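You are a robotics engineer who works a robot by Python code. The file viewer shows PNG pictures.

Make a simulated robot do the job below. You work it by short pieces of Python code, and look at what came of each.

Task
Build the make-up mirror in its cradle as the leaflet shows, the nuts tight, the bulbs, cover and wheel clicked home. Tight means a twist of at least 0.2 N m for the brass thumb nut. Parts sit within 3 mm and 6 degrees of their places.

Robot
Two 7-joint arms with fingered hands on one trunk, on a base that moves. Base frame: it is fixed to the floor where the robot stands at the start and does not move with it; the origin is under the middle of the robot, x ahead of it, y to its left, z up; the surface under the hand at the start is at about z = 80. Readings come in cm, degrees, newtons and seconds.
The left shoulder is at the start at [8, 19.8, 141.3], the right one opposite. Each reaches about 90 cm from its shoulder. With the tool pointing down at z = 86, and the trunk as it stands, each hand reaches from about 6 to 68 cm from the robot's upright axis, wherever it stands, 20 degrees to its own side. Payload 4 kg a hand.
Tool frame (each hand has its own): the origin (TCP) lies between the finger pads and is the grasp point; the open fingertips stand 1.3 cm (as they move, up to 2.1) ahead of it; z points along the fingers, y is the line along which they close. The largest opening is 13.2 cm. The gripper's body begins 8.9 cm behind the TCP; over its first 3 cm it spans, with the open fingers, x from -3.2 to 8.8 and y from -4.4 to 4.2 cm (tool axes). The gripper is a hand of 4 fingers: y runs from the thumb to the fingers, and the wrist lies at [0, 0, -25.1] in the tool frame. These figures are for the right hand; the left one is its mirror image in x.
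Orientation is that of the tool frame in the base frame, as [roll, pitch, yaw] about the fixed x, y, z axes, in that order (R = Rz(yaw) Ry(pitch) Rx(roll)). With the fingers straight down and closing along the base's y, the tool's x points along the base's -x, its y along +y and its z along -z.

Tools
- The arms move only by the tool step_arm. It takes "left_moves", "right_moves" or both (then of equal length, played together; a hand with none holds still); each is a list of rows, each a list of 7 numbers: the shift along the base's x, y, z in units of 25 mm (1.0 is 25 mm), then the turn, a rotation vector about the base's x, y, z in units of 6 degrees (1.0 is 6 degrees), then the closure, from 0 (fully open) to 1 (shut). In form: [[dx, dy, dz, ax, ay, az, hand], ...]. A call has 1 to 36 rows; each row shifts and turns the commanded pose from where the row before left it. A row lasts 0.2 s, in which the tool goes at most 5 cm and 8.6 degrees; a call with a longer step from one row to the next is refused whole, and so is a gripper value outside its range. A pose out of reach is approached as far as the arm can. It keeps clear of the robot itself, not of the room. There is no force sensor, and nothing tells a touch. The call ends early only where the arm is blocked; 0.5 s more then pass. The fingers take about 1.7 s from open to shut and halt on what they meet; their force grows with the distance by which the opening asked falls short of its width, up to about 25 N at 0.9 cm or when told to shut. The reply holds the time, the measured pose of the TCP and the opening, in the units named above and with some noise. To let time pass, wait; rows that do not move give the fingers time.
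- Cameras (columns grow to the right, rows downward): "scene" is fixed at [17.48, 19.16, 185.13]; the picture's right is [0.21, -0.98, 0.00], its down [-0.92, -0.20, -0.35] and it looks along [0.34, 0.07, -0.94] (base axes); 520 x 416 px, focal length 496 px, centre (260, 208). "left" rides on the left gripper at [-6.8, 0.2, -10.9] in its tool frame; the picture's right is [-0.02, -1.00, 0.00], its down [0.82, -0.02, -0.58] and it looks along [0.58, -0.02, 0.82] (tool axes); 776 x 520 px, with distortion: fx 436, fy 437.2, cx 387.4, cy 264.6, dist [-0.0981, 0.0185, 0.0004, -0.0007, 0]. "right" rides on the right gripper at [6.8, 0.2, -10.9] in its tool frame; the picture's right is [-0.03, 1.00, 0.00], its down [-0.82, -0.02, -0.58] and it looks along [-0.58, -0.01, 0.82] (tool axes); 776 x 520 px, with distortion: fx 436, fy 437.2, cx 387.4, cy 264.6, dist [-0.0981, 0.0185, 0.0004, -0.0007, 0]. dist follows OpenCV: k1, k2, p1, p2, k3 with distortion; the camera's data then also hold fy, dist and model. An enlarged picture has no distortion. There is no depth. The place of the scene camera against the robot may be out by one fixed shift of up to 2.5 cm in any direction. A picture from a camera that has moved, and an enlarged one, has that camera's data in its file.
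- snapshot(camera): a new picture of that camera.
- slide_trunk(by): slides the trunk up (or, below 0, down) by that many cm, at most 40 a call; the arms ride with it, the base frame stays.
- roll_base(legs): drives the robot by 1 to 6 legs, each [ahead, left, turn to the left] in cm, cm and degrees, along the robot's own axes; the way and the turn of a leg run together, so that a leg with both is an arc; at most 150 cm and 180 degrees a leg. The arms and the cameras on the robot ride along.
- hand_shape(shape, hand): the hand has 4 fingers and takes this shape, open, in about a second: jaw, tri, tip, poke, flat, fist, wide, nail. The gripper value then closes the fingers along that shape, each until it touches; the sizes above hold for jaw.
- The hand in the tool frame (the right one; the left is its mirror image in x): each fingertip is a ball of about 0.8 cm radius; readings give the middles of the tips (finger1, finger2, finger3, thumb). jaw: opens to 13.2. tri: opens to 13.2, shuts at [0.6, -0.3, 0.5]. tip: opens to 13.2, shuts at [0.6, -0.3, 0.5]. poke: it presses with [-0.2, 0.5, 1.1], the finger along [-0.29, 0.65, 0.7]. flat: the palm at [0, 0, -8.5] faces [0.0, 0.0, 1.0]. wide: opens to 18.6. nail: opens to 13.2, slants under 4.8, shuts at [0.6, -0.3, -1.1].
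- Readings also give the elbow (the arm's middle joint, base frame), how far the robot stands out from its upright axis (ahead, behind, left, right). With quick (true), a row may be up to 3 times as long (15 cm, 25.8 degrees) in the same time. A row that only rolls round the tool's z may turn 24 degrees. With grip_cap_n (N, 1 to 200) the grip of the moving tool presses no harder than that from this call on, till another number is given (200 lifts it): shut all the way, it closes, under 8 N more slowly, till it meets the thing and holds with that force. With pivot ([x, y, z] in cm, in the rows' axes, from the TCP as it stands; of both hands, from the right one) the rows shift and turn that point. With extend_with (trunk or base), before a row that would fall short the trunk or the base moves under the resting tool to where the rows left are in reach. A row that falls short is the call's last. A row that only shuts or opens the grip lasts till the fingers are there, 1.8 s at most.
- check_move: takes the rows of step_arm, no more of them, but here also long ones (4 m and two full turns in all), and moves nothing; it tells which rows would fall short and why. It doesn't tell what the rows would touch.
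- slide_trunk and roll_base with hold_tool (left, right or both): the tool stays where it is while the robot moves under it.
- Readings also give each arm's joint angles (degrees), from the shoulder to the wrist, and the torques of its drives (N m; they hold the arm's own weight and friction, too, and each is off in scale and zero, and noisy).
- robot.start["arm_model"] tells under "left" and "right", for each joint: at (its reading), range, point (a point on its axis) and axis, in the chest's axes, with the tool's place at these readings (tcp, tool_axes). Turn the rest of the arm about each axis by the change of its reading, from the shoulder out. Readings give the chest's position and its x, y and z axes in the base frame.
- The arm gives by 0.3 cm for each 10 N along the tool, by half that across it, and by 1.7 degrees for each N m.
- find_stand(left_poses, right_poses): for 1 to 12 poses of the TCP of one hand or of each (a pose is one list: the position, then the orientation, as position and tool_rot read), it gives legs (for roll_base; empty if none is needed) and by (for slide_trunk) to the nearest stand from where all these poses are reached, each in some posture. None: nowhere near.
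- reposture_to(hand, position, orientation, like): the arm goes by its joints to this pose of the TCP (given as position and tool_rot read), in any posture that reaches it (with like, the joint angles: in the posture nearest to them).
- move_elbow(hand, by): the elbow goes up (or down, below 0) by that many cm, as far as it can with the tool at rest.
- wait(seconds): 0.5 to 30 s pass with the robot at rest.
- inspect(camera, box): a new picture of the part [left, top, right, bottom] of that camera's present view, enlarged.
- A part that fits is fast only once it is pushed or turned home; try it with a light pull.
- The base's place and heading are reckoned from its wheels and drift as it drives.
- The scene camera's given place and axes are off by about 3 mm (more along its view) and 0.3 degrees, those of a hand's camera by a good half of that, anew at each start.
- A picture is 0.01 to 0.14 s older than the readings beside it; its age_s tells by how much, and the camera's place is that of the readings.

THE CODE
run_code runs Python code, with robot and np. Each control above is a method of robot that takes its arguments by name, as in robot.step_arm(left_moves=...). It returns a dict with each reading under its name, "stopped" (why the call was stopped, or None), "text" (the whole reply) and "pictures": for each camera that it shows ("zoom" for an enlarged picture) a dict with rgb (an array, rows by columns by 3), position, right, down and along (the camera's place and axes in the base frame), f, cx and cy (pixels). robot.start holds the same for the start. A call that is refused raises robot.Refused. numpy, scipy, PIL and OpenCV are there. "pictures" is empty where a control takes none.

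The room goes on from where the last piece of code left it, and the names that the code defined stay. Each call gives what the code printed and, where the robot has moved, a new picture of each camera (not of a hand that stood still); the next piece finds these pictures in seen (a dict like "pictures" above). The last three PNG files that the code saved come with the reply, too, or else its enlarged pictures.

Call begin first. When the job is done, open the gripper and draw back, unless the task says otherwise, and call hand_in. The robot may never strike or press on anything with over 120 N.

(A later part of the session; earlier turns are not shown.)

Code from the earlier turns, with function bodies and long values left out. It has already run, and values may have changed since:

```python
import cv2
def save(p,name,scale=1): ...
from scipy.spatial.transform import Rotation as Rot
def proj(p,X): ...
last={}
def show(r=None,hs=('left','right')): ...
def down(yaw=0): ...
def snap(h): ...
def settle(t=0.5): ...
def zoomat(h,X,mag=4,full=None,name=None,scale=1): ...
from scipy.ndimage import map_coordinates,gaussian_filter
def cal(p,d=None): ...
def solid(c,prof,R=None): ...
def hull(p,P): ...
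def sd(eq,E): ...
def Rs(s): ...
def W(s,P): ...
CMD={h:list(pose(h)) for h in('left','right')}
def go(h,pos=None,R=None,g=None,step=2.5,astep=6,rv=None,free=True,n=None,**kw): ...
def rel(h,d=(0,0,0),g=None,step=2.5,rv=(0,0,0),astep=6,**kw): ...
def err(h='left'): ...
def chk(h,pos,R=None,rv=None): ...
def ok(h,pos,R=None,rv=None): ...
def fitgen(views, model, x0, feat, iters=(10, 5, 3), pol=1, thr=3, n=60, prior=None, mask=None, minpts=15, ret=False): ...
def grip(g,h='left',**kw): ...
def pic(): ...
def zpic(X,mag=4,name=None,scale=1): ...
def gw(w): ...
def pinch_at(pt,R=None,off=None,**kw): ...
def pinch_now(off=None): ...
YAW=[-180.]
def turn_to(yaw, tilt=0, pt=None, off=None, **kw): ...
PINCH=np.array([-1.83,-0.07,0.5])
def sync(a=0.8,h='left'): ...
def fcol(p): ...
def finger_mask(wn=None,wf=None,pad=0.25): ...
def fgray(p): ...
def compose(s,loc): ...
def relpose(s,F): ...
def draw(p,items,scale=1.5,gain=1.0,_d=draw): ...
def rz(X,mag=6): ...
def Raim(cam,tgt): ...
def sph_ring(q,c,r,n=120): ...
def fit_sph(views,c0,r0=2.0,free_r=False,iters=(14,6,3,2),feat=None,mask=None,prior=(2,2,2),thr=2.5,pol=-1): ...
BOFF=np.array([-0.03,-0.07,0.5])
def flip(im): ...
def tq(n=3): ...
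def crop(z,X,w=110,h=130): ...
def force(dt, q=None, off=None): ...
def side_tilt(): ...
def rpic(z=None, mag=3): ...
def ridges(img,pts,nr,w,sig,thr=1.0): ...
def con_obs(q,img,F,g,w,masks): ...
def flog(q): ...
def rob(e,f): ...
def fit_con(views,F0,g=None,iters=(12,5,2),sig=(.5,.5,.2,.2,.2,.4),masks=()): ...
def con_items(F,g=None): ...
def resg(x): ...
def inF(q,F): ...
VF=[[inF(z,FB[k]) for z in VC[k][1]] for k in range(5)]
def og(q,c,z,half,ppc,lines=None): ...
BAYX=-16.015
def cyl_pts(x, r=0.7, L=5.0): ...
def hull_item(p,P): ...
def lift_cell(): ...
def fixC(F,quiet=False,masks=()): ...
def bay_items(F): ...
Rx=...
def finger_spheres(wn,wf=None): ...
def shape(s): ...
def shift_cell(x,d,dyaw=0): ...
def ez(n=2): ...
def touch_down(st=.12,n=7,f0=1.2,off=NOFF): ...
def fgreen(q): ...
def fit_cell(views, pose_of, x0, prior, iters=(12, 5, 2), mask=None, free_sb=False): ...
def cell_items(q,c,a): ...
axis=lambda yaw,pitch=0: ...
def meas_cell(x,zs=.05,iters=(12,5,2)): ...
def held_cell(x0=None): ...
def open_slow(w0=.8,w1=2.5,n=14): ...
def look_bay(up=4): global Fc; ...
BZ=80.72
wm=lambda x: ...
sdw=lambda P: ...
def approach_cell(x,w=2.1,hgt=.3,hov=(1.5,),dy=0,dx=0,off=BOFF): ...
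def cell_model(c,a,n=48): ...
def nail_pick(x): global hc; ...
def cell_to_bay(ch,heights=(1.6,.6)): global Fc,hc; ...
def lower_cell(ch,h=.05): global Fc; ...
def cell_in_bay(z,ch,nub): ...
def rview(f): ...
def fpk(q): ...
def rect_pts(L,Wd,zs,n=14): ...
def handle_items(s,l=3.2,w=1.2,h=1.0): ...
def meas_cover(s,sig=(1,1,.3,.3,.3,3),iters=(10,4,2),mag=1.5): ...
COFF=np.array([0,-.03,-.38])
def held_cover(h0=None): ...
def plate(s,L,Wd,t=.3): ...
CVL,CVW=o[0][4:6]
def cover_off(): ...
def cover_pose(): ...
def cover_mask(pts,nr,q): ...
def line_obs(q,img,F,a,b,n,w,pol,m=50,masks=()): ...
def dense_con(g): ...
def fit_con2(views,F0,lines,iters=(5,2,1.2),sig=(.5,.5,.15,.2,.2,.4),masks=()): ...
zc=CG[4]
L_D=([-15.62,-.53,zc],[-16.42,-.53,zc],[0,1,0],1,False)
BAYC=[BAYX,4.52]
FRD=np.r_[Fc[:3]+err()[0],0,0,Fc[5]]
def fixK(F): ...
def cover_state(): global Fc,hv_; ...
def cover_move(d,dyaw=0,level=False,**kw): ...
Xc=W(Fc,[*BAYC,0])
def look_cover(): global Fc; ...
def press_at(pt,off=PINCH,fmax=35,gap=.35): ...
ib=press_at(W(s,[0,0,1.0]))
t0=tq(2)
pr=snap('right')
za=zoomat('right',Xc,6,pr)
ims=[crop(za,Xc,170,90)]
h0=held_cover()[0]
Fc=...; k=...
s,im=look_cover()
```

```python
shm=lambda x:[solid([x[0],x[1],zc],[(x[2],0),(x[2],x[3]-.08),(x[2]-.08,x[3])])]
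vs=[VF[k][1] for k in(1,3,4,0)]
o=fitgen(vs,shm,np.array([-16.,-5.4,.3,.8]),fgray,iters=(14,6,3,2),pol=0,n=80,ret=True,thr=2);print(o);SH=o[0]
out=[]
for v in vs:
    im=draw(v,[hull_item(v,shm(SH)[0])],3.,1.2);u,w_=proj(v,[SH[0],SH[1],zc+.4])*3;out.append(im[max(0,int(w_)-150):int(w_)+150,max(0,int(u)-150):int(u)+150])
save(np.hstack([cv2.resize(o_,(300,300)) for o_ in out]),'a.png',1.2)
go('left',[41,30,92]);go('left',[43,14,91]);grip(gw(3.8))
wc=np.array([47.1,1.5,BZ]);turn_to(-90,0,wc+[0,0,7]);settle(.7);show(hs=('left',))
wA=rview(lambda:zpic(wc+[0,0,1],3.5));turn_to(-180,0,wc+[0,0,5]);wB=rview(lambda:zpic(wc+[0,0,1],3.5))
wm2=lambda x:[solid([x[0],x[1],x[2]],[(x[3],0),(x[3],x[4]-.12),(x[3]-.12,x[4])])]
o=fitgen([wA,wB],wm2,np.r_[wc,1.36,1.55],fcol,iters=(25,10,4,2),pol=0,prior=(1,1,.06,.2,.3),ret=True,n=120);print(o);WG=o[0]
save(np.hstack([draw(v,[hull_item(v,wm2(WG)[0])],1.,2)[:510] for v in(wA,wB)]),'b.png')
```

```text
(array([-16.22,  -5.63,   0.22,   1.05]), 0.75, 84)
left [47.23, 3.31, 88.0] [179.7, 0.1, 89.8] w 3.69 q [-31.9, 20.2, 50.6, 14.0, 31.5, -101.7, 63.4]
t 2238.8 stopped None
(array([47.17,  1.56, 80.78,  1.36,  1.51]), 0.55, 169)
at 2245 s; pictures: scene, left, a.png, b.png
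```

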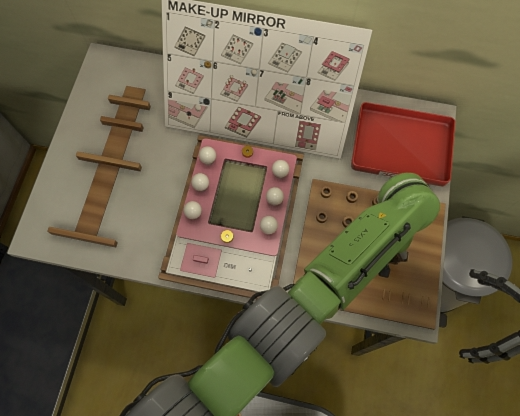

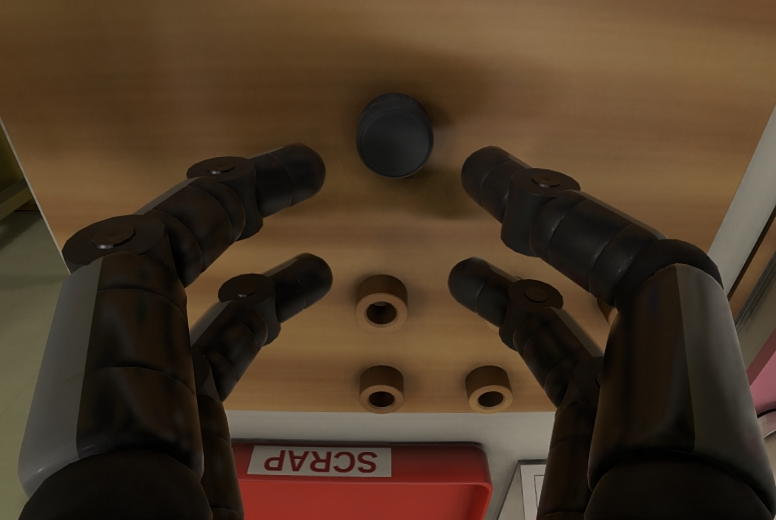

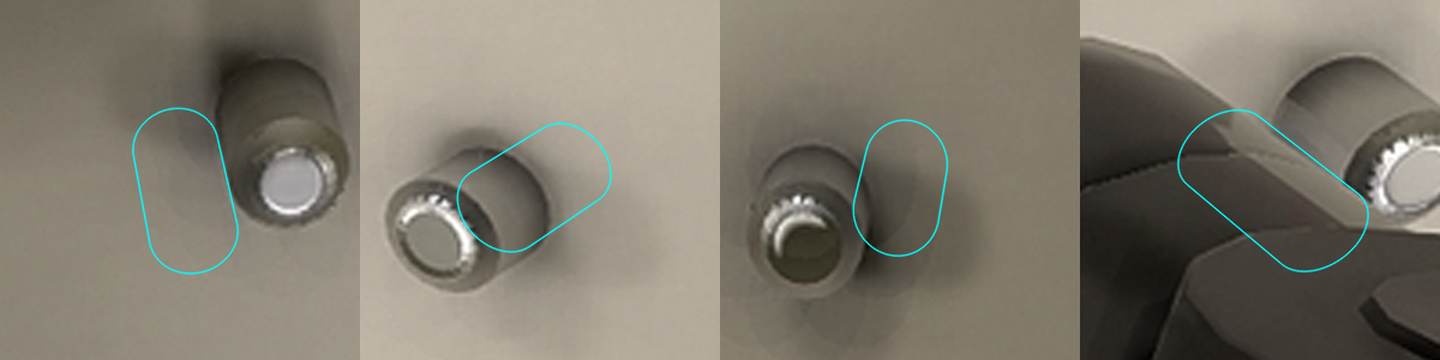

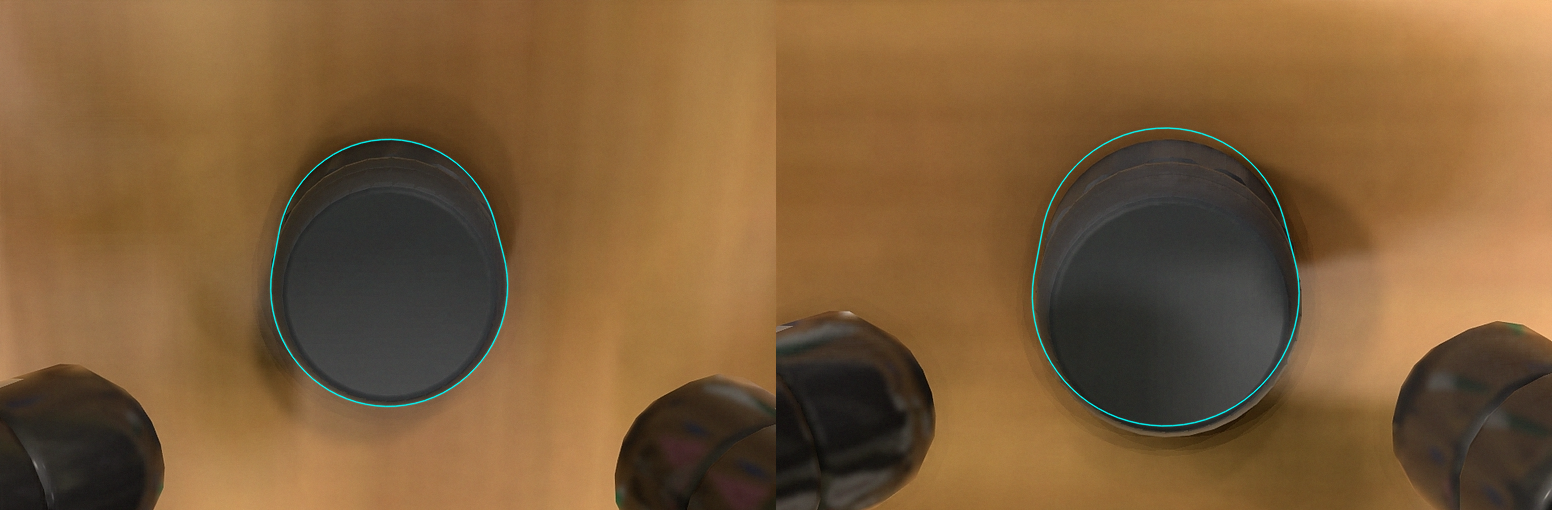

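```python
shm=lambda x:[solid([x[0],x[1],zc],[(x[2],0),(x[2],x[3]-.15),(x[2]-.13,x[3])])]
vs=[VF[k][1] for k in(1,3,4)]
o=fitgen(vs,shm,np.array([-16.,-6.05,.31,.9]),fgray,iters=(6,3,2),pol=1,n=80,ret=True,thr=1.5);print(o);SH=o[0]
out=[]
for v in vs:
    im=draw(v,[hull_item(v,shm(SH)[0])],3.,1.2);u,w_=proj(v,[SH[0],SH[1],zc+.4])*3;out.append(im[max(0,int(w_)-150):int(w_)+150,max(0,int(u)-150):int(u)+150])
save(np.hstack([cv2.resize(o_,(300,300)) for o_ in out]),'a.png',1.3)
def fdark(q):
    a=gaussian_filter(q['rgb'].astype(float),(.7,.7,0));return np.log((a[...,0]+10)/(a[...,2]+10))*90+np.log(a.mean(2)+10)*25
out=[]
for v in(wA,wB):
    o=fitgen([v],wm2,WG,fdark,iters=(12,5,2),pol=1,prior=(1,1,.005,.3,.5),ret=True,n=140);print(o);out.append(draw(v,[hull_item(v,wm2(o[0])[0])],1.,2)[:510])
save(np.hstack(out),'b.png')
zr=rz(np.r_[WG[:2],81.5],6);save(flip(zr),'c.png');print(cal(zr)['position'],zr['f'])
```

```text
(array([-16.01,  -6.11,   0.3 ,   0.85]), 0.25, 197)
(array([47.15,  1.56, 80.78,  1.35,  1.37]), 0.3, 129)
(array([47.29,  1.6 , 80.78,  1.37,  1.35]), 0.38, 134)
[ 37.49 -30.13  94.78] 2511.3
at 2245 s; pictures: a.png, b.png, c.png
```

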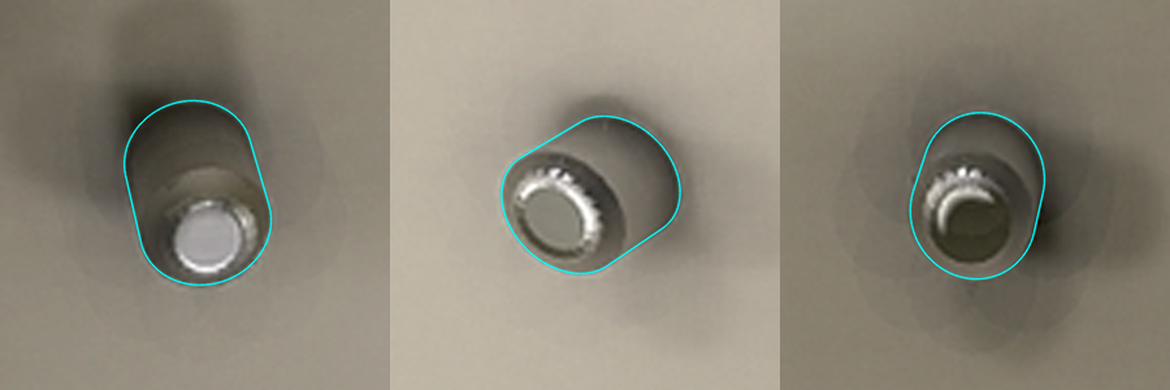

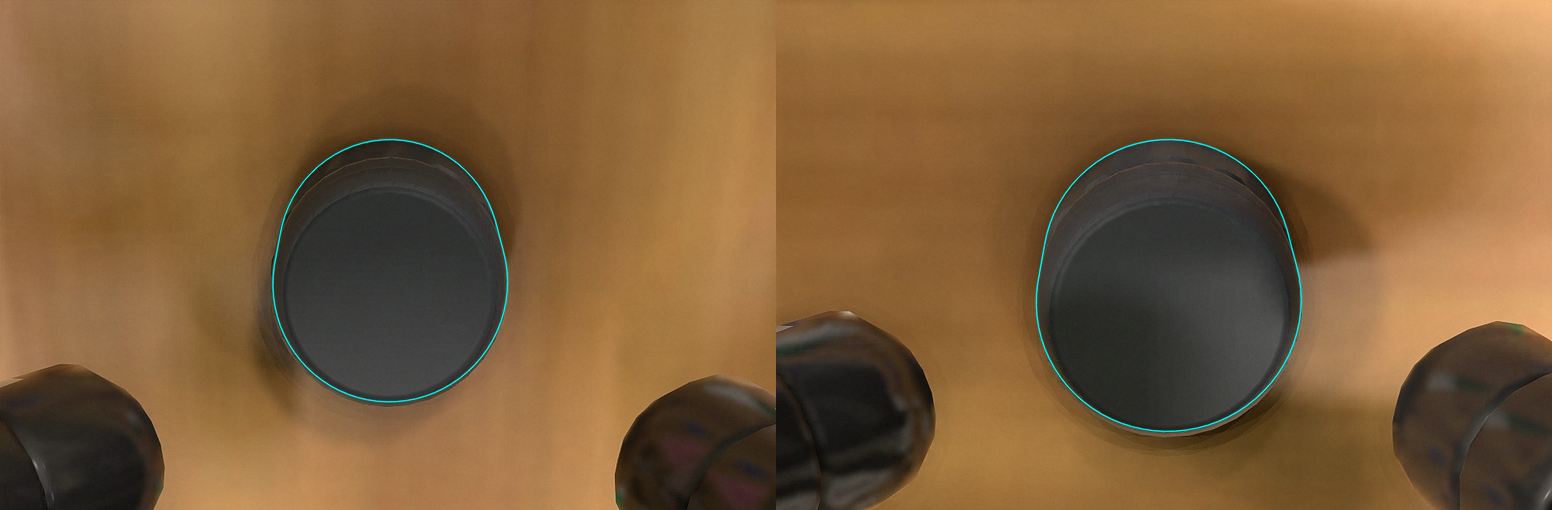

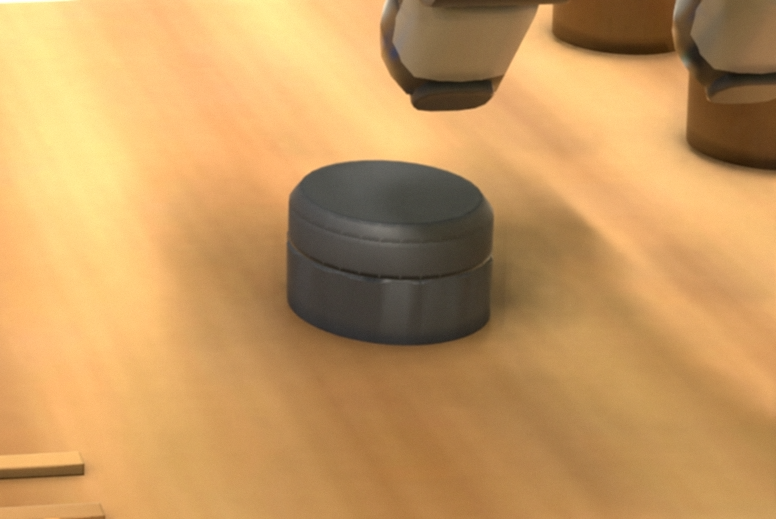

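```python
wprof=lambda r,h,c=.15,ch=.2:[(r,0),(r,h-ch),(r-c,h)]
o=fitgen([zr],lambda x:[solid([x[0],x[1],80.78],wprof(x[2],x[3]))],np.r_[WG[:2],1.36,1.6],fdark,iters=(12,5,2),pol=1,prior=(.5,.5,.3,.5),ret=True,n=140);print(o)
WR,WHH=1.36,o[0][3]*1.36/o[0][2];print(WHH)
def meas_wheel(c,zs=.01,iters=(14,5,2)):
    z=zpic(c+[0,0,.8],3.5)
    o,e,n=fitgen([z],lambda x:[solid(x,wprof(WR,WHH))],c,fcol,iters=iters,pol=0,prior=(1,1,zs),mask=finger_mask(pad=.1),ret=True,n=140,thr=2)
    return o,e,n,z
c=np.r_[47.29,1.6,80.78]-err()[0];grip(gw(3.5))
for hv in(3,1.05,1.05,1.05):
    if hv<2 and np.abs(c+[0,0,hv]-pinch_now())[:2].max()<.06 and abs(c[2]+hv-pinch_now()[2])<.1: break
    pinch_at(c+[0,0,hv],step=.6);settle();c[2]=80.75-ez();c,e,n,z=meas_wheel(c,zs=.05);print(hv,c,e,n,'resid',c+[0,0,hv]-pinch_now())
save(draw(z,[hull_item(z,solid(c,wprof(WR,WHH)))],1.,2),'a.png');save(flip(rz(c+[0,0,1],6)),'b.png')
```

```text
(array([47.25,  1.59,  1.34,  1.58]), 0.1, 140)
1.6030187976366799
3 [47.36  1.51 81.02] 0.21 138 resid [ 0.02 -0.04 -0.03]
1.05 [47.18  1.46 80.96] 0.22 131 resid [-0.17 -0.05 -0.07]
1.05 [47.28  1.49 81.03] 0.21 137 resid [0.1  0.03 0.08]
1.05 [47.26  1.54 81.03] 0.21 135 resid [-0.03  0.05  0.  ]
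at 2255 s; pictures: scene, left, a.png, b.png
```

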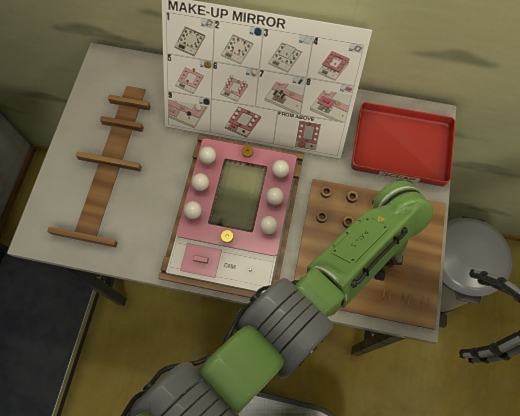

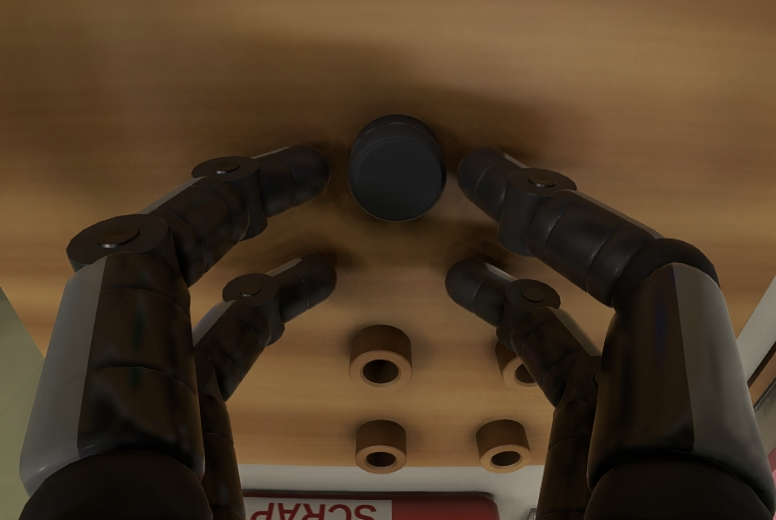

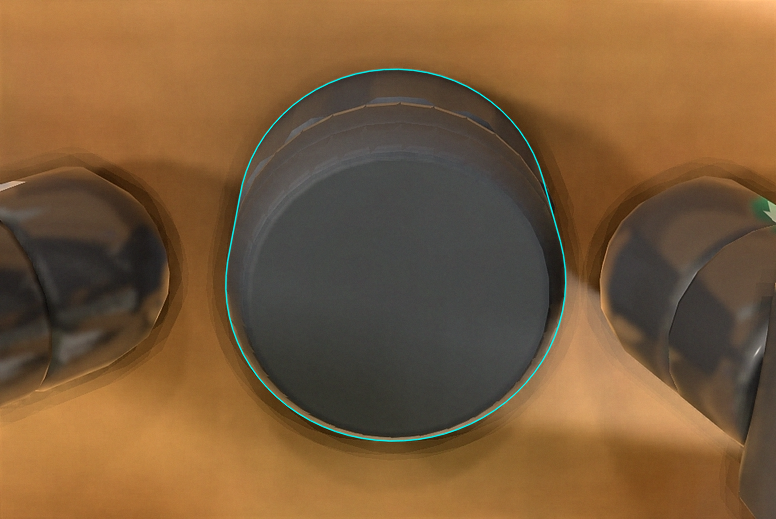

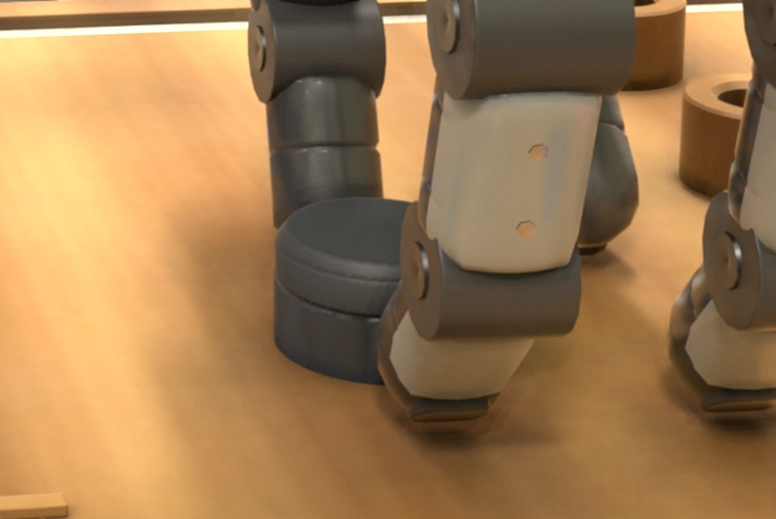

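```python
print(err());touch_down(st=.1,n=7,f0=1.,off=PINCH);e=ez(3);zt=pinch_now()[2]+e;print('tip centre at contact (readings)',zt)
z=zpic(c+[0,0,.8],3.5);zb_=80.75-e
o=fitgen([z],lambda x:[solid([x[0],x[1],zb_],wprof(x[2],x[3]))],np.r_[c[:2],1.38,1.6],fcol,iters=(14,5,2),pol=0,prior=(1,1,.3,.3),mask=finger_mask(pad=.1),ret=True,n=140,thr=2);print(o,'resid',o[0][:2]-pinch_now()[:2])
save(draw(z,[hull_item(z,solid([*o[0][:2],zb_],wprof(*o[0][2:])))],1.,2),'a.png')
```

```text
(array([-0.01,  0.06, -0.25]), array([-0.1,  0.4, -0.1]))
  down 0 [-0.11  0.05 -0.12] 82.28
  down 1 [-0.04  0.42 -0.44] 82.19
  down 2 [ 0.23 -0.78 -3.36] 82.34
tip centre at contact (readings) 81.83
(array([47.31,  1.54,  1.38,  1.62]), 0.23, 134) resid [0.02 0.05]
at 2260 s; pictures: scene, a.png
```

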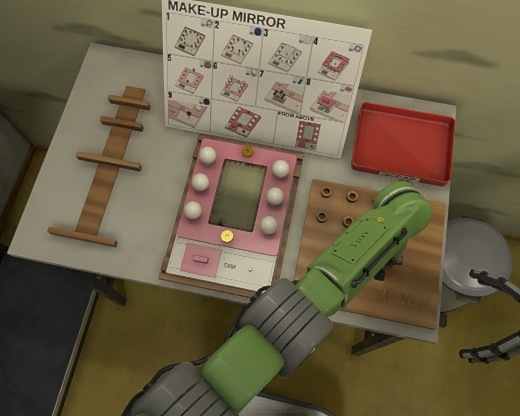

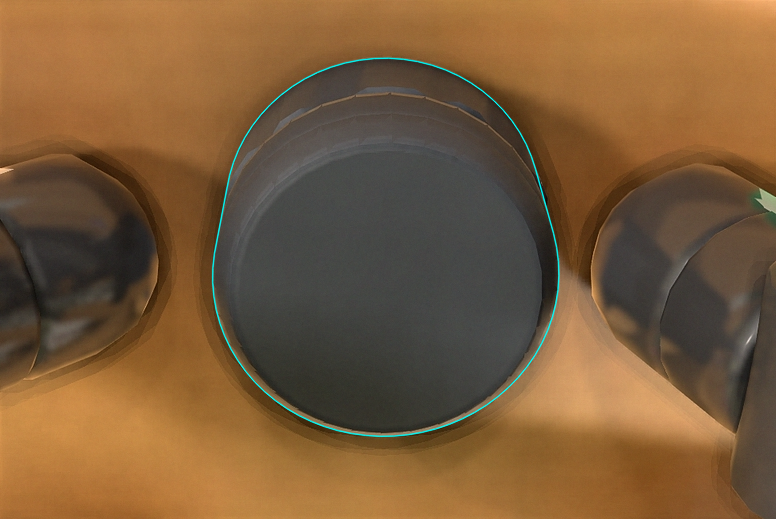

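```python
WR,WHH=1.365,1.6
rel('left',[0,0,.15],step=.15,free=False);grip(gw(2.8),grip_cap_n=8);settle(.6);grip(gw(1.9));settle(1.3);print(last['left_grip_width'],last['left_fingertips'])
rel('left',[0,0,1.2],step=.5,free=False);settle(.5)
def toolT(P=None,R=None):
    if P is None: P,R=CMD['left']
    return np.r_[P,Rot.from_matrix(R@np.diag([1,-1,-1.])).as_euler('xyz',degrees=True)]
def wheel_solid(s): return solid(s[:3],wprof(WR,WHH),Rs(s))
HW0=np.array([-1.83,.07,-1.5,0,0,0])
def held_wheel(h0=None,tilt=1.):
    T=toolT();h0=HW0 if h0 is None else h0;z=zpic(W(T,h0[:3]+[0,0,.8]),3.5)
    o,e,n=fitgen([z],lambda x:[wheel_solid(compose(T,x))],h0,fcol,iters=(12,5,2),pol=0,n=200,prior=(.5,.5,.1,tilt,tilt,.01),mask=finger_mask(pad=.05),ret=True,thr=2)
    return o,e,n,draw(z,[hull_item(z,wheel_solid(compose(T,o)))],1.,2)
for k in range(3):
    hw,e,n,im=held_wheel();print(hw,e,n,last['left_grip_width']);settle(2.)
save(im,'a.png');save(flip(rz(pinch_now(),6)),'b.png')
```

```text
1.96 [[-1.82, 1.93, 0.45], [1.75, 0.76, 0.28], [1.78, -0.79, 0.2], [-1.85, -1.88, 0.48]]
[-1.57  0.   -1.63 -1.56  0.47 -0.  ] 0.41 145 1.99
[-1.54  0.   -1.59 -1.98  0.44 -0.  ] 0.42 140 1.99
[-1.53  0.01 -1.61 -1.68  0.64  0.  ] 0.41 137 1.96
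at 2272 s; pictures: scene, left, a.png, b.png
```

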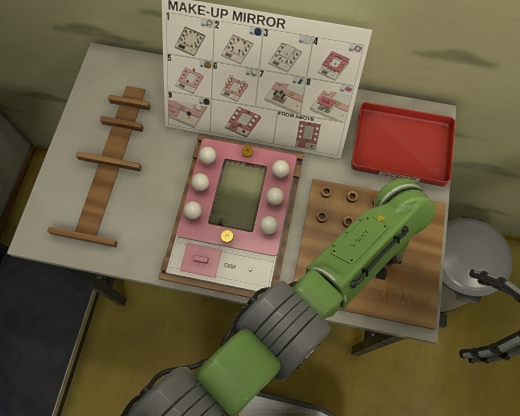

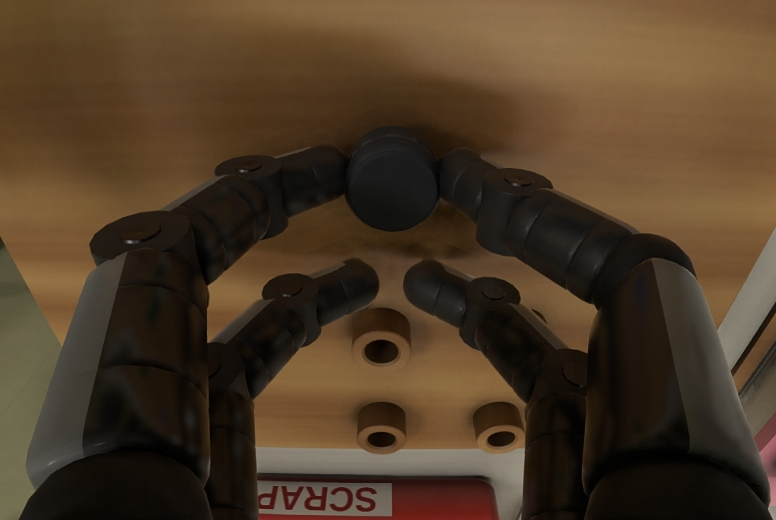

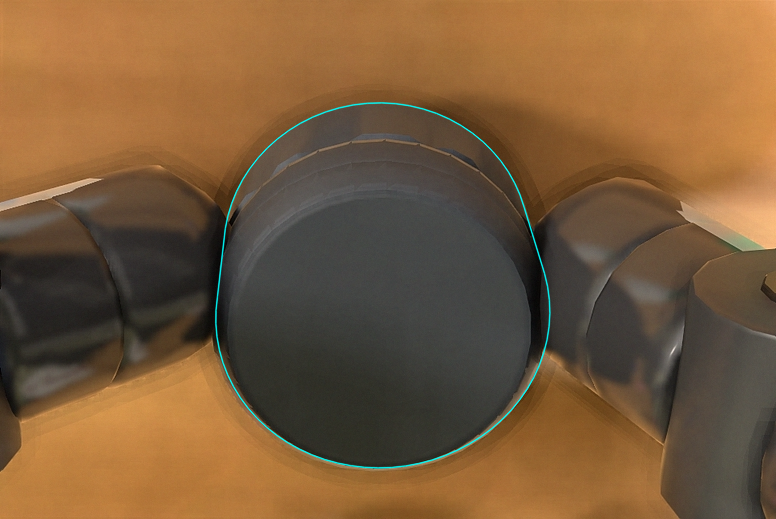

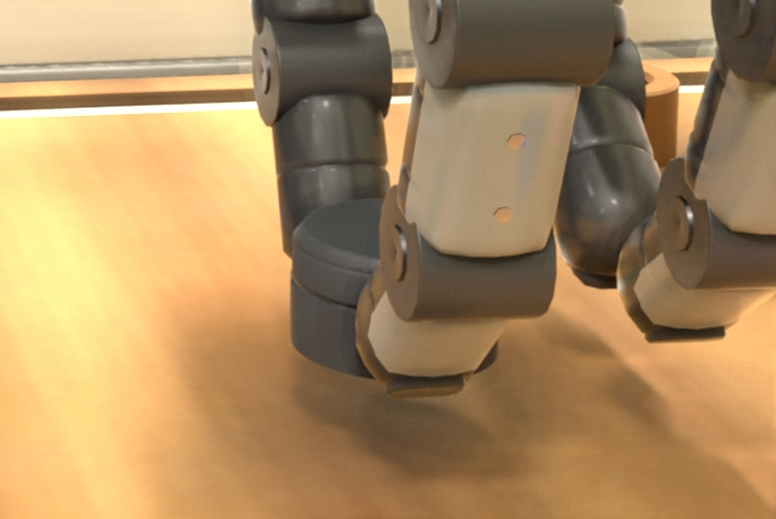

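```python
for k in range(4):
    if k in(1,2): turn_to(YAW[0]+45,0)
    settle(2.5);hw,e,n,im=held_wheel(np.r_[hw[:2],-1.55,0,0,0]);print(hw,e,n,last['left_grip_width'],last['left_fingertips'][0],last['left_fingertips'][3])
save(im,'a.png');save(flip(rz(pinch_now(),6)),'b.png')
```

```text
[-1.52  0.   -1.63 -1.65  0.86  0.  ] 0.37 141 2.09 [-1.72, 2.05, 0.52] [-1.87, -1.92, 0.57]
[-1.5   0.03 -1.46 -0.25  0.06  0.  ] 0.14 137 1.98 [-1.84, 1.86, 0.47] [-1.79, -1.89, 0.51]
[-1.47 -0.01 -1.51 -0.07  0.44  0.  ] 0.17 138 1.8 [-1.82, 1.88, 0.52] [-1.76, -1.9, 0.58]
[-1.46 -0.   -1.53  0.11  1.11  0.  ] 0.21 141 1.93 [-1.82, 1.88, 0.52] [-1.76, -1.9, 0.58]
at 2286 s; pictures: scene, left, a.png, b.png
```

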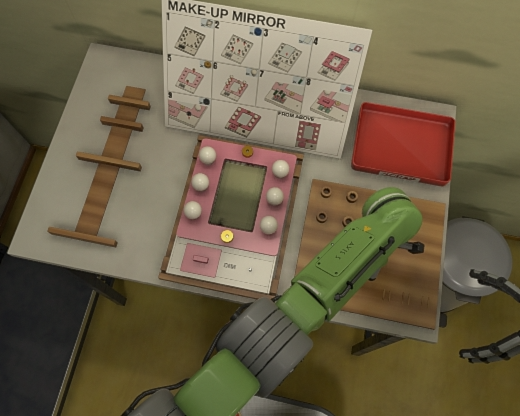

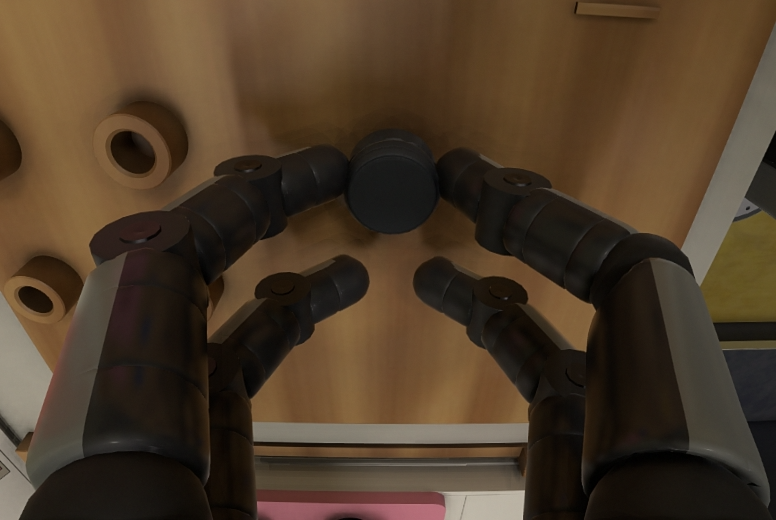

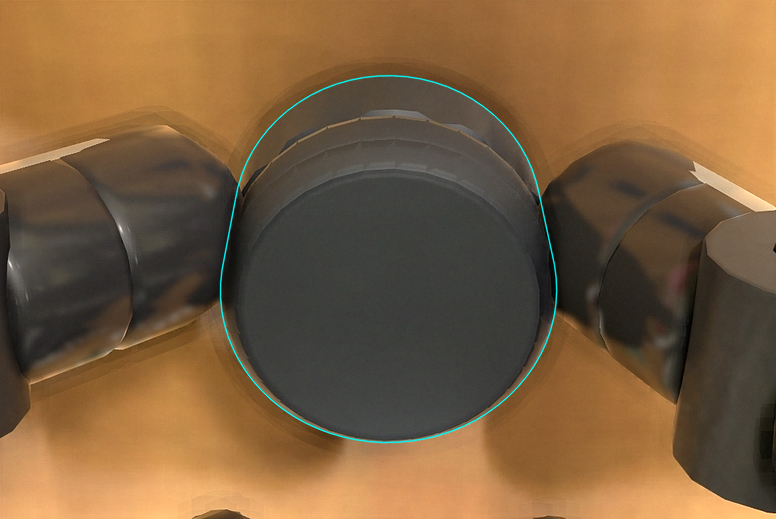

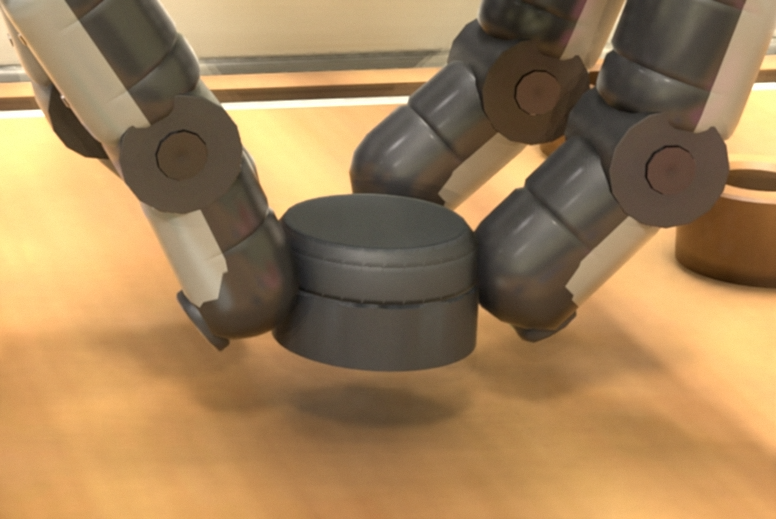

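```python
rel('left',[0,0,-.9],step=.3,free=False);touch_down(st=.1,n=8,f0=1.,off=PINCH);rel('left',[0,0,.1],free=False)
c=W(toolT(),hw[:3]);grip(gw(3.6));settle(1.2);rel('left',[0,0,2],step=.6,free=False);rel('left',[0,0,4],step=1.5,free=False);settle();sync()
shape('nail');grip(gw(3.6));NP=np.array([-1.81,-.04,-.4])   # the point on the surface between the near nails
turn_to(-180,0,c+[0,0,4],off=NP);settle();c[2]=80.85-ez()
for hv in(2.6,.3,.3,.3):
    if hv<2 and np.abs(c+[0,0,hv]-pinch_now(NP))[:2].max()<.05 and abs(c[2]+hv-pinch_now(NP)[2])<.12: break
    pinch_at(c+[0,0,hv],off=NP,step=.6);settle();c[2]=80.85-ez();c,e,n,z=meas_wheel(c,zs=.05,iters=(20,6,2));print(hv,c,e,n,'resid',c+[0,0,hv]-pinch_now(NP))
touch_down(st=.1,n=8,f0=1.,off=NP);c[2]=80.85-ez();c,e,n,z=meas_wheel(c,zs=.1,iters=(20,6,2));print((c-CMD['left'][0])@CMD['left'][1],e,n,last['left_fingertips'])
save(draw(z,[hull_item(z,solid(c,wprof(WR,WHH)))],1.,2),'a.png');save(flip(rz(c+[0,0,1],6)),'b.png')
```

```text
down 0 [ 0.04 -0.08  0.05] 82.54
  down 1 [ 0.01 -0.05  0.25] 82.45
  down 2 [ 0.13  0.12 -0.  ] 82.28
  down 3 [-0.1   0.23 -2.01] 82.39
2.6 [47.32  1.92 80.83] 0.2 139 resid [-0.03  0.05 -0.07]
0.3 [47.29  1.94 81.  ] 0.22 138 resid [-0.04  0.02  0.18]
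0.3 [47.34  1.93 81.05] 0.21 139 resid [ 0.06 -0.01  0.05]
0.3 [47.28  1.86 81.03] 0.21 138 resid [-0.06 -0.07 -0.02]
  down 0 [ 0.07 -0.09  0.03] 80.7
  down 1 [ 0.2   0.03 -0.17] 80.69
  down 2 [-0.16 -0.05 -0.79] 80.56
  down 3 [-0.02 -0.44 -3.8 ] 80.53
[-1.85 -0.07 -0.32] 0.22 139 [[-1.76, 2.48, -1.13], [1.88, 2.63, -1.11], [1.78, -2.6, -1.07], [-1.76, -2.59, -1.14]]
at 2322 s; pictures: scene, left, a.png, b.png
```

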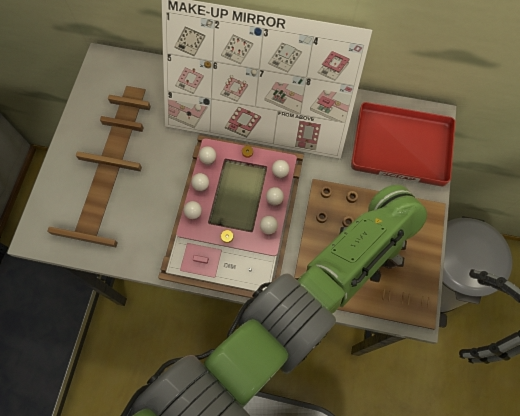

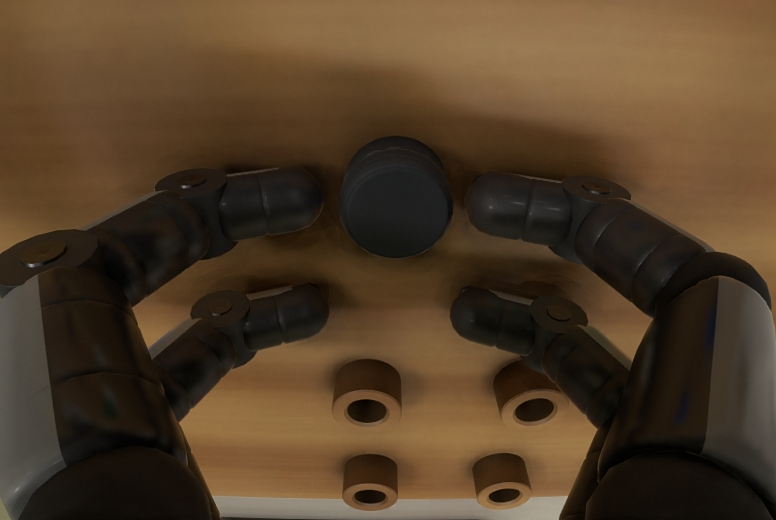

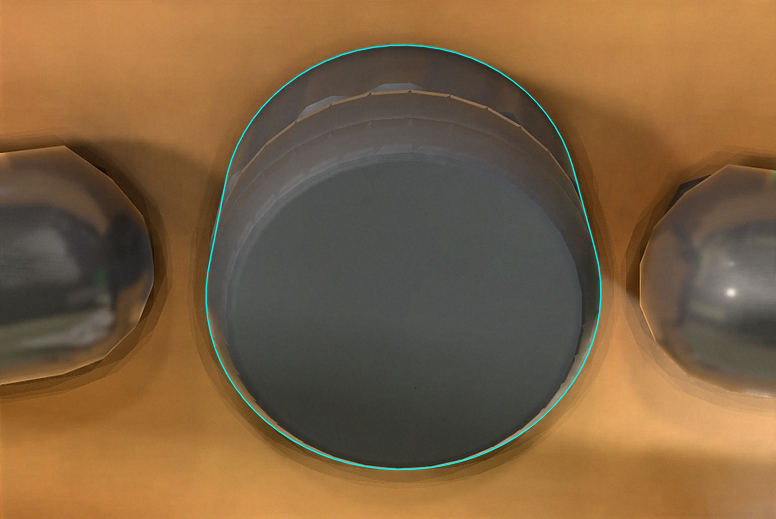

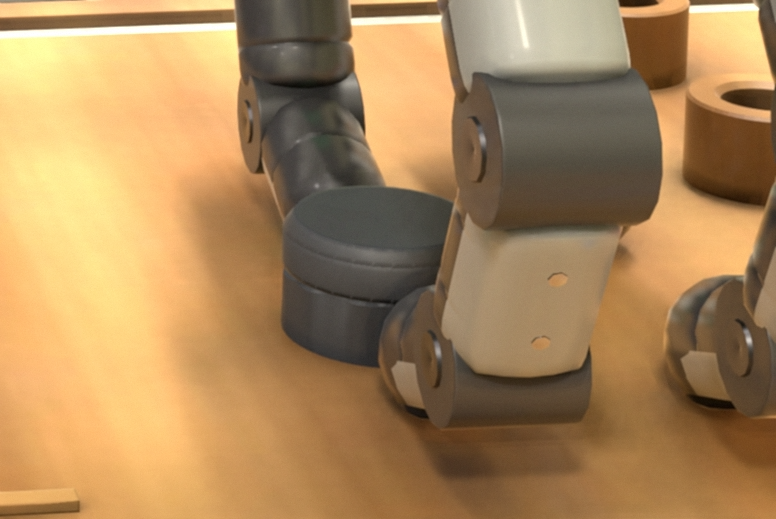

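```python
z=zpic(c+[0,0,.8],2.2);P,R=CMD['left'];it=[];TT=[]
for t in(last['left_fingertips'][0],last['left_fingertips'][3]):
    sg=np.sign(t[1]);c0=P+R@np.array([-1.8,t[1]-.05,-1.1])
    m=lambda uv,nr,q:(nr[:,0]*sg>.15)
    x,e,n=fit_sph([z],c0,r0=.8,mask=m,iters=(14,5,2),prior=(.5,.5,.02),feat=fcol);tt=(x[:3]-P)@R;print(tt,e,n);TT.append(tt);it.append(('poly',sph_ring(z,x[:3],.8)[0],1))
mid=np.mean(TT,0);print('mid',mid)
it+=[hull_item(z,solid(c,wprof(WR,WHH))),('x',c+[0,0,.78]),('poly',np.array([P+R@t for t in TT]),0)]
save(draw(z,it,1.5,2.2),'a.png')
```

```text
[-1.81  2.55 -1.1 ] 0.004 51
[-1.8  -2.62 -1.1 ] 0.004 47
mid [-1.81 -0.04 -1.1 ]
at 2322 s; pictures: a.png
```

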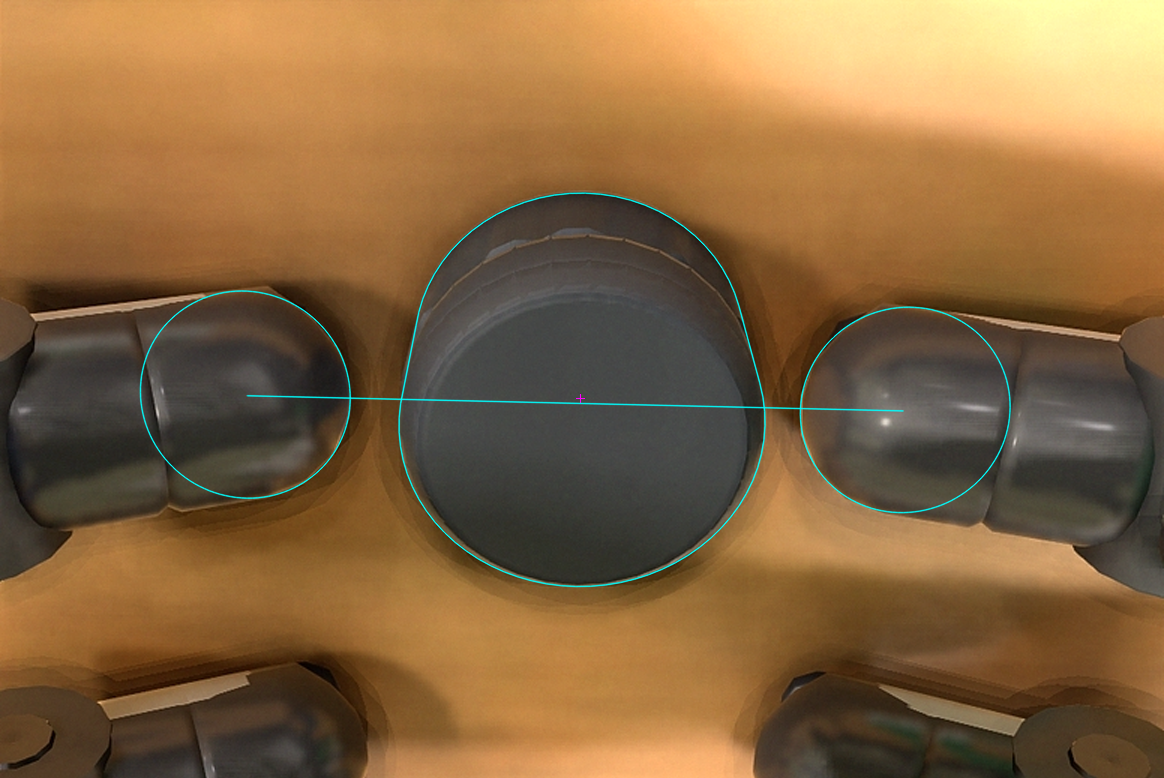

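```python
rel('left',[0,0,.2],step=.2,free=False);grip(1.0,grip_cap_n=4);settle(2.);print(last['left_grip_width'],last['left_fingertips'])
rel('left',[0,0,1.2],step=.5,free=False);settle(.5)
hw=np.array([-1.85,.05,.3,0,0,0])
for k in range(4):
    hw,e,n,im=held_wheel(np.r_[hw[:2],.3,0,0,0]);print(hw,e,n,last['left_grip_width'],last['left_fingertips'][0],last['left_fingertips'][3])
    if k in(1,2): turn_to(YAW[0]+45,0,off=NP)
    settle(2.5)
save(im,'a.png');save(flip(rz(pinch_now(NP)+[0,0,.8],6)),'b.png')
```

```text
1.05 [[-1.76, 1.99, -1.09], [1.74, 0.53, -1.06], [1.77, -0.57, -1.15], [-1.77, -1.91, -1.13]]
[-1.84 -0.04  0.13 -0.61  1.45  0.  ] 0.28 145 1.05 [-1.76, 1.99, -1.09] [-1.77, -1.91, -1.13]
[-1.84 -0.04  0.13 -0.13  1.28 -0.  ] 0.27 145 1.05 [-1.76, 1.99, -1.09] [-1.77, -1.91, -1.13]
[-1.85 -0.04  0.18 -0.36  0.03 -0.  ] 0.22 145 1.05 [-1.76, 1.99, -1.09] [-1.77, -1.91, -1.13]
[-1.84 -0.04  0.13 -0.43  1.13  0.  ] 0.33 144 1.05 [-1.76, 1.99, -1.09] [-1.77, -1.91, -1.13]
at 2341 s; pictures: scene, left, a.png, b.png
```

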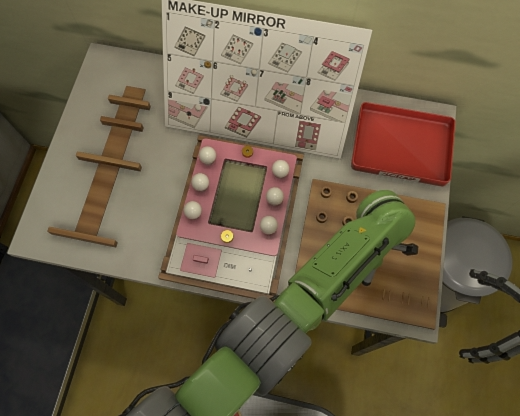

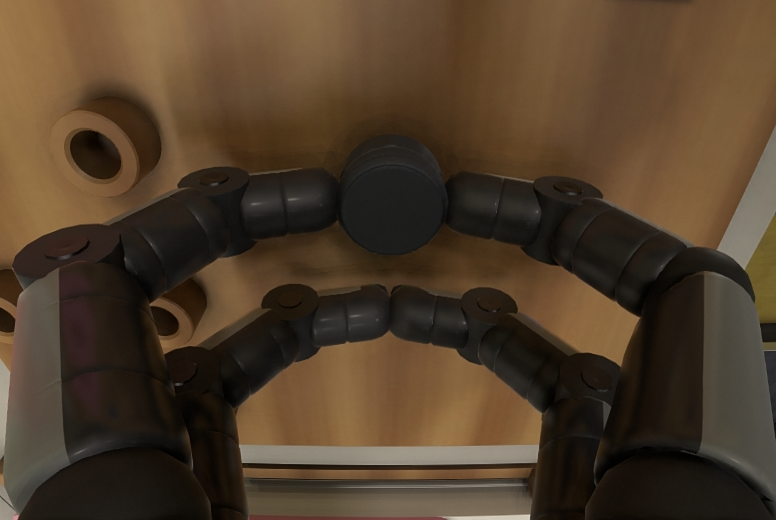

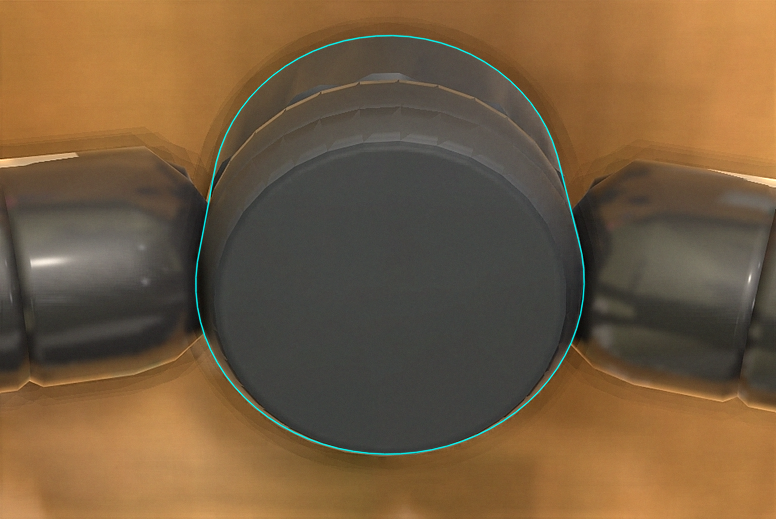

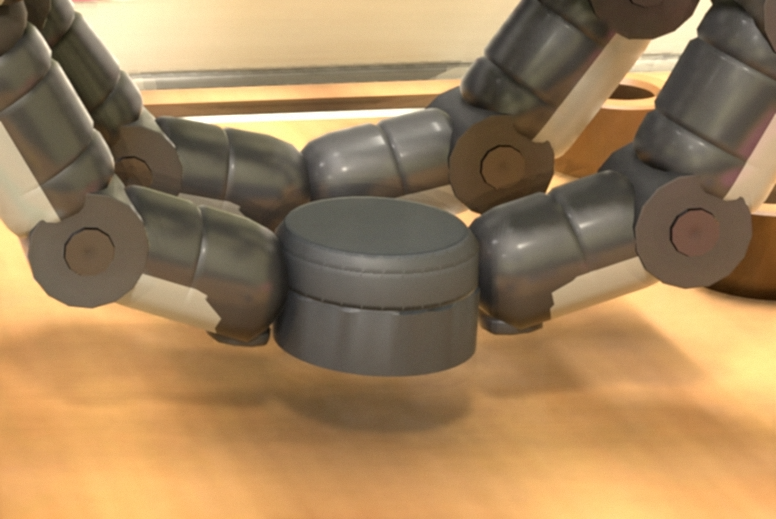

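```python
pinch_at([46,2,86],off=NP,step=1);pinch_at([44,2,94],off=NP,step=1.5)
P,R=Raim(np.array([37,-37,85.]),[44,2,93]);print(P,chk('right',P,R))
if ok('right',P,R): go('right',P,R)
settle(.8);za=rz(pinch_now(NP),6);save(flip(za)[110:410,188:588],'a.png',2.5);print(held_wheel(np.r_[hw[:2],.2,0,0,0])[:3])
```

```text
[ 39.44 -24.52  86.82] right hand would fall short: row 3 (row 3: joint 5 at its end (1 is at the shoulder); short by 2.3 cm and 6.0 degrees; the last pose is in reach with the trunk moved by -10.0 cm; with extend_with the robot looks for a place from which the rows are in reach)
right fingertips at the last pose, as now bent (base frame): [[31.9, -23.4, 85.0], [32.2, -21.9, 88.3], [46.7, -24.6, 88.3], [46.5, -26.0, 85.0]]
NO [ 39.44 -24.52  86.82] right hand would fall short: row 3 (row 3: joint 5 at its end (1 is at the shoulder); short by 2.3 cm and 6.0 degrees; the last pose is in reach with the trunk moved by -10.0 cm; with extend_with the robot looks for a place from which the rows are in reach)
right fingertips at the last pose, as now bent (base frame): [[31.9, -23.4, 85.0], [32.2, -21.9, 88.3], [46.7, -24.6, 88.3], [46.5, -26.0, 85.0]]
(array([-1.85, -0.05,  0.15, -0.48,  0.13,  0.  ]), 0.17, 147)
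at 2345 s; pictures: scene, left, a.png
```

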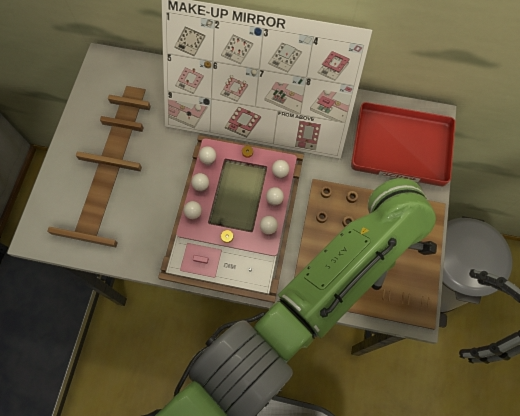

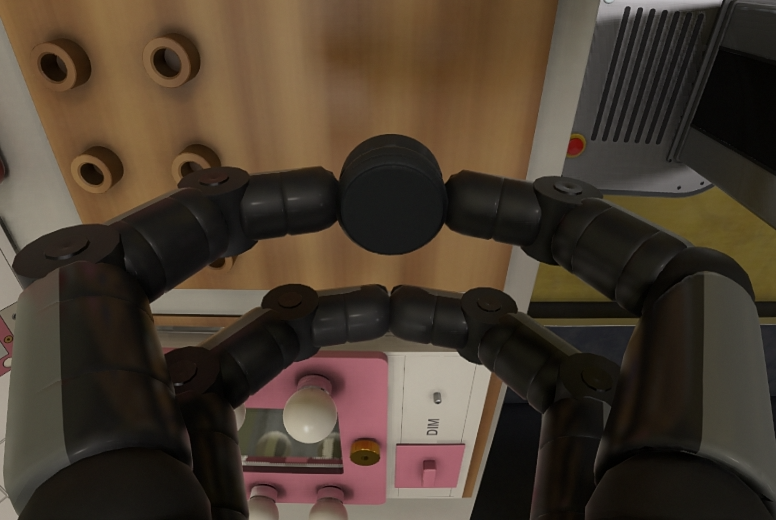

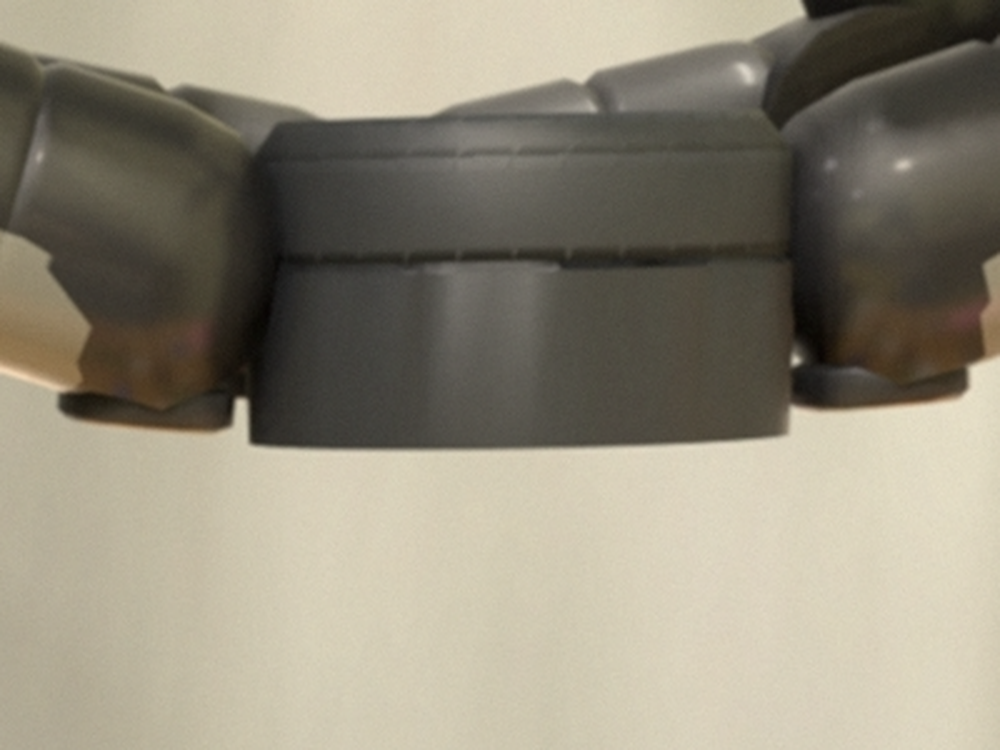

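```python
pinch_at([44,4,93],Rx(-25)@down(-90),off=NP,astep=4);settle(.7);za=rz(pinch_now(NP),6);im=flip(za)[110:410,188:588];save(np.clip(im*1.6,0,255).astype(np.uint8),'a.png',2.5)
pinch_at([43,8,88],down(-90),off=NP,astep=4,step=1.2);settle();print(held_wheel(np.r_[hw[:2],.2,0,0,0])[:3])
```

```text
(array([-1.85, -0.04,  0.11,  0.51,  0.66, -0.  ]), 0.19, 148)
at 2350 s; pictures: scene, left, a.png
```

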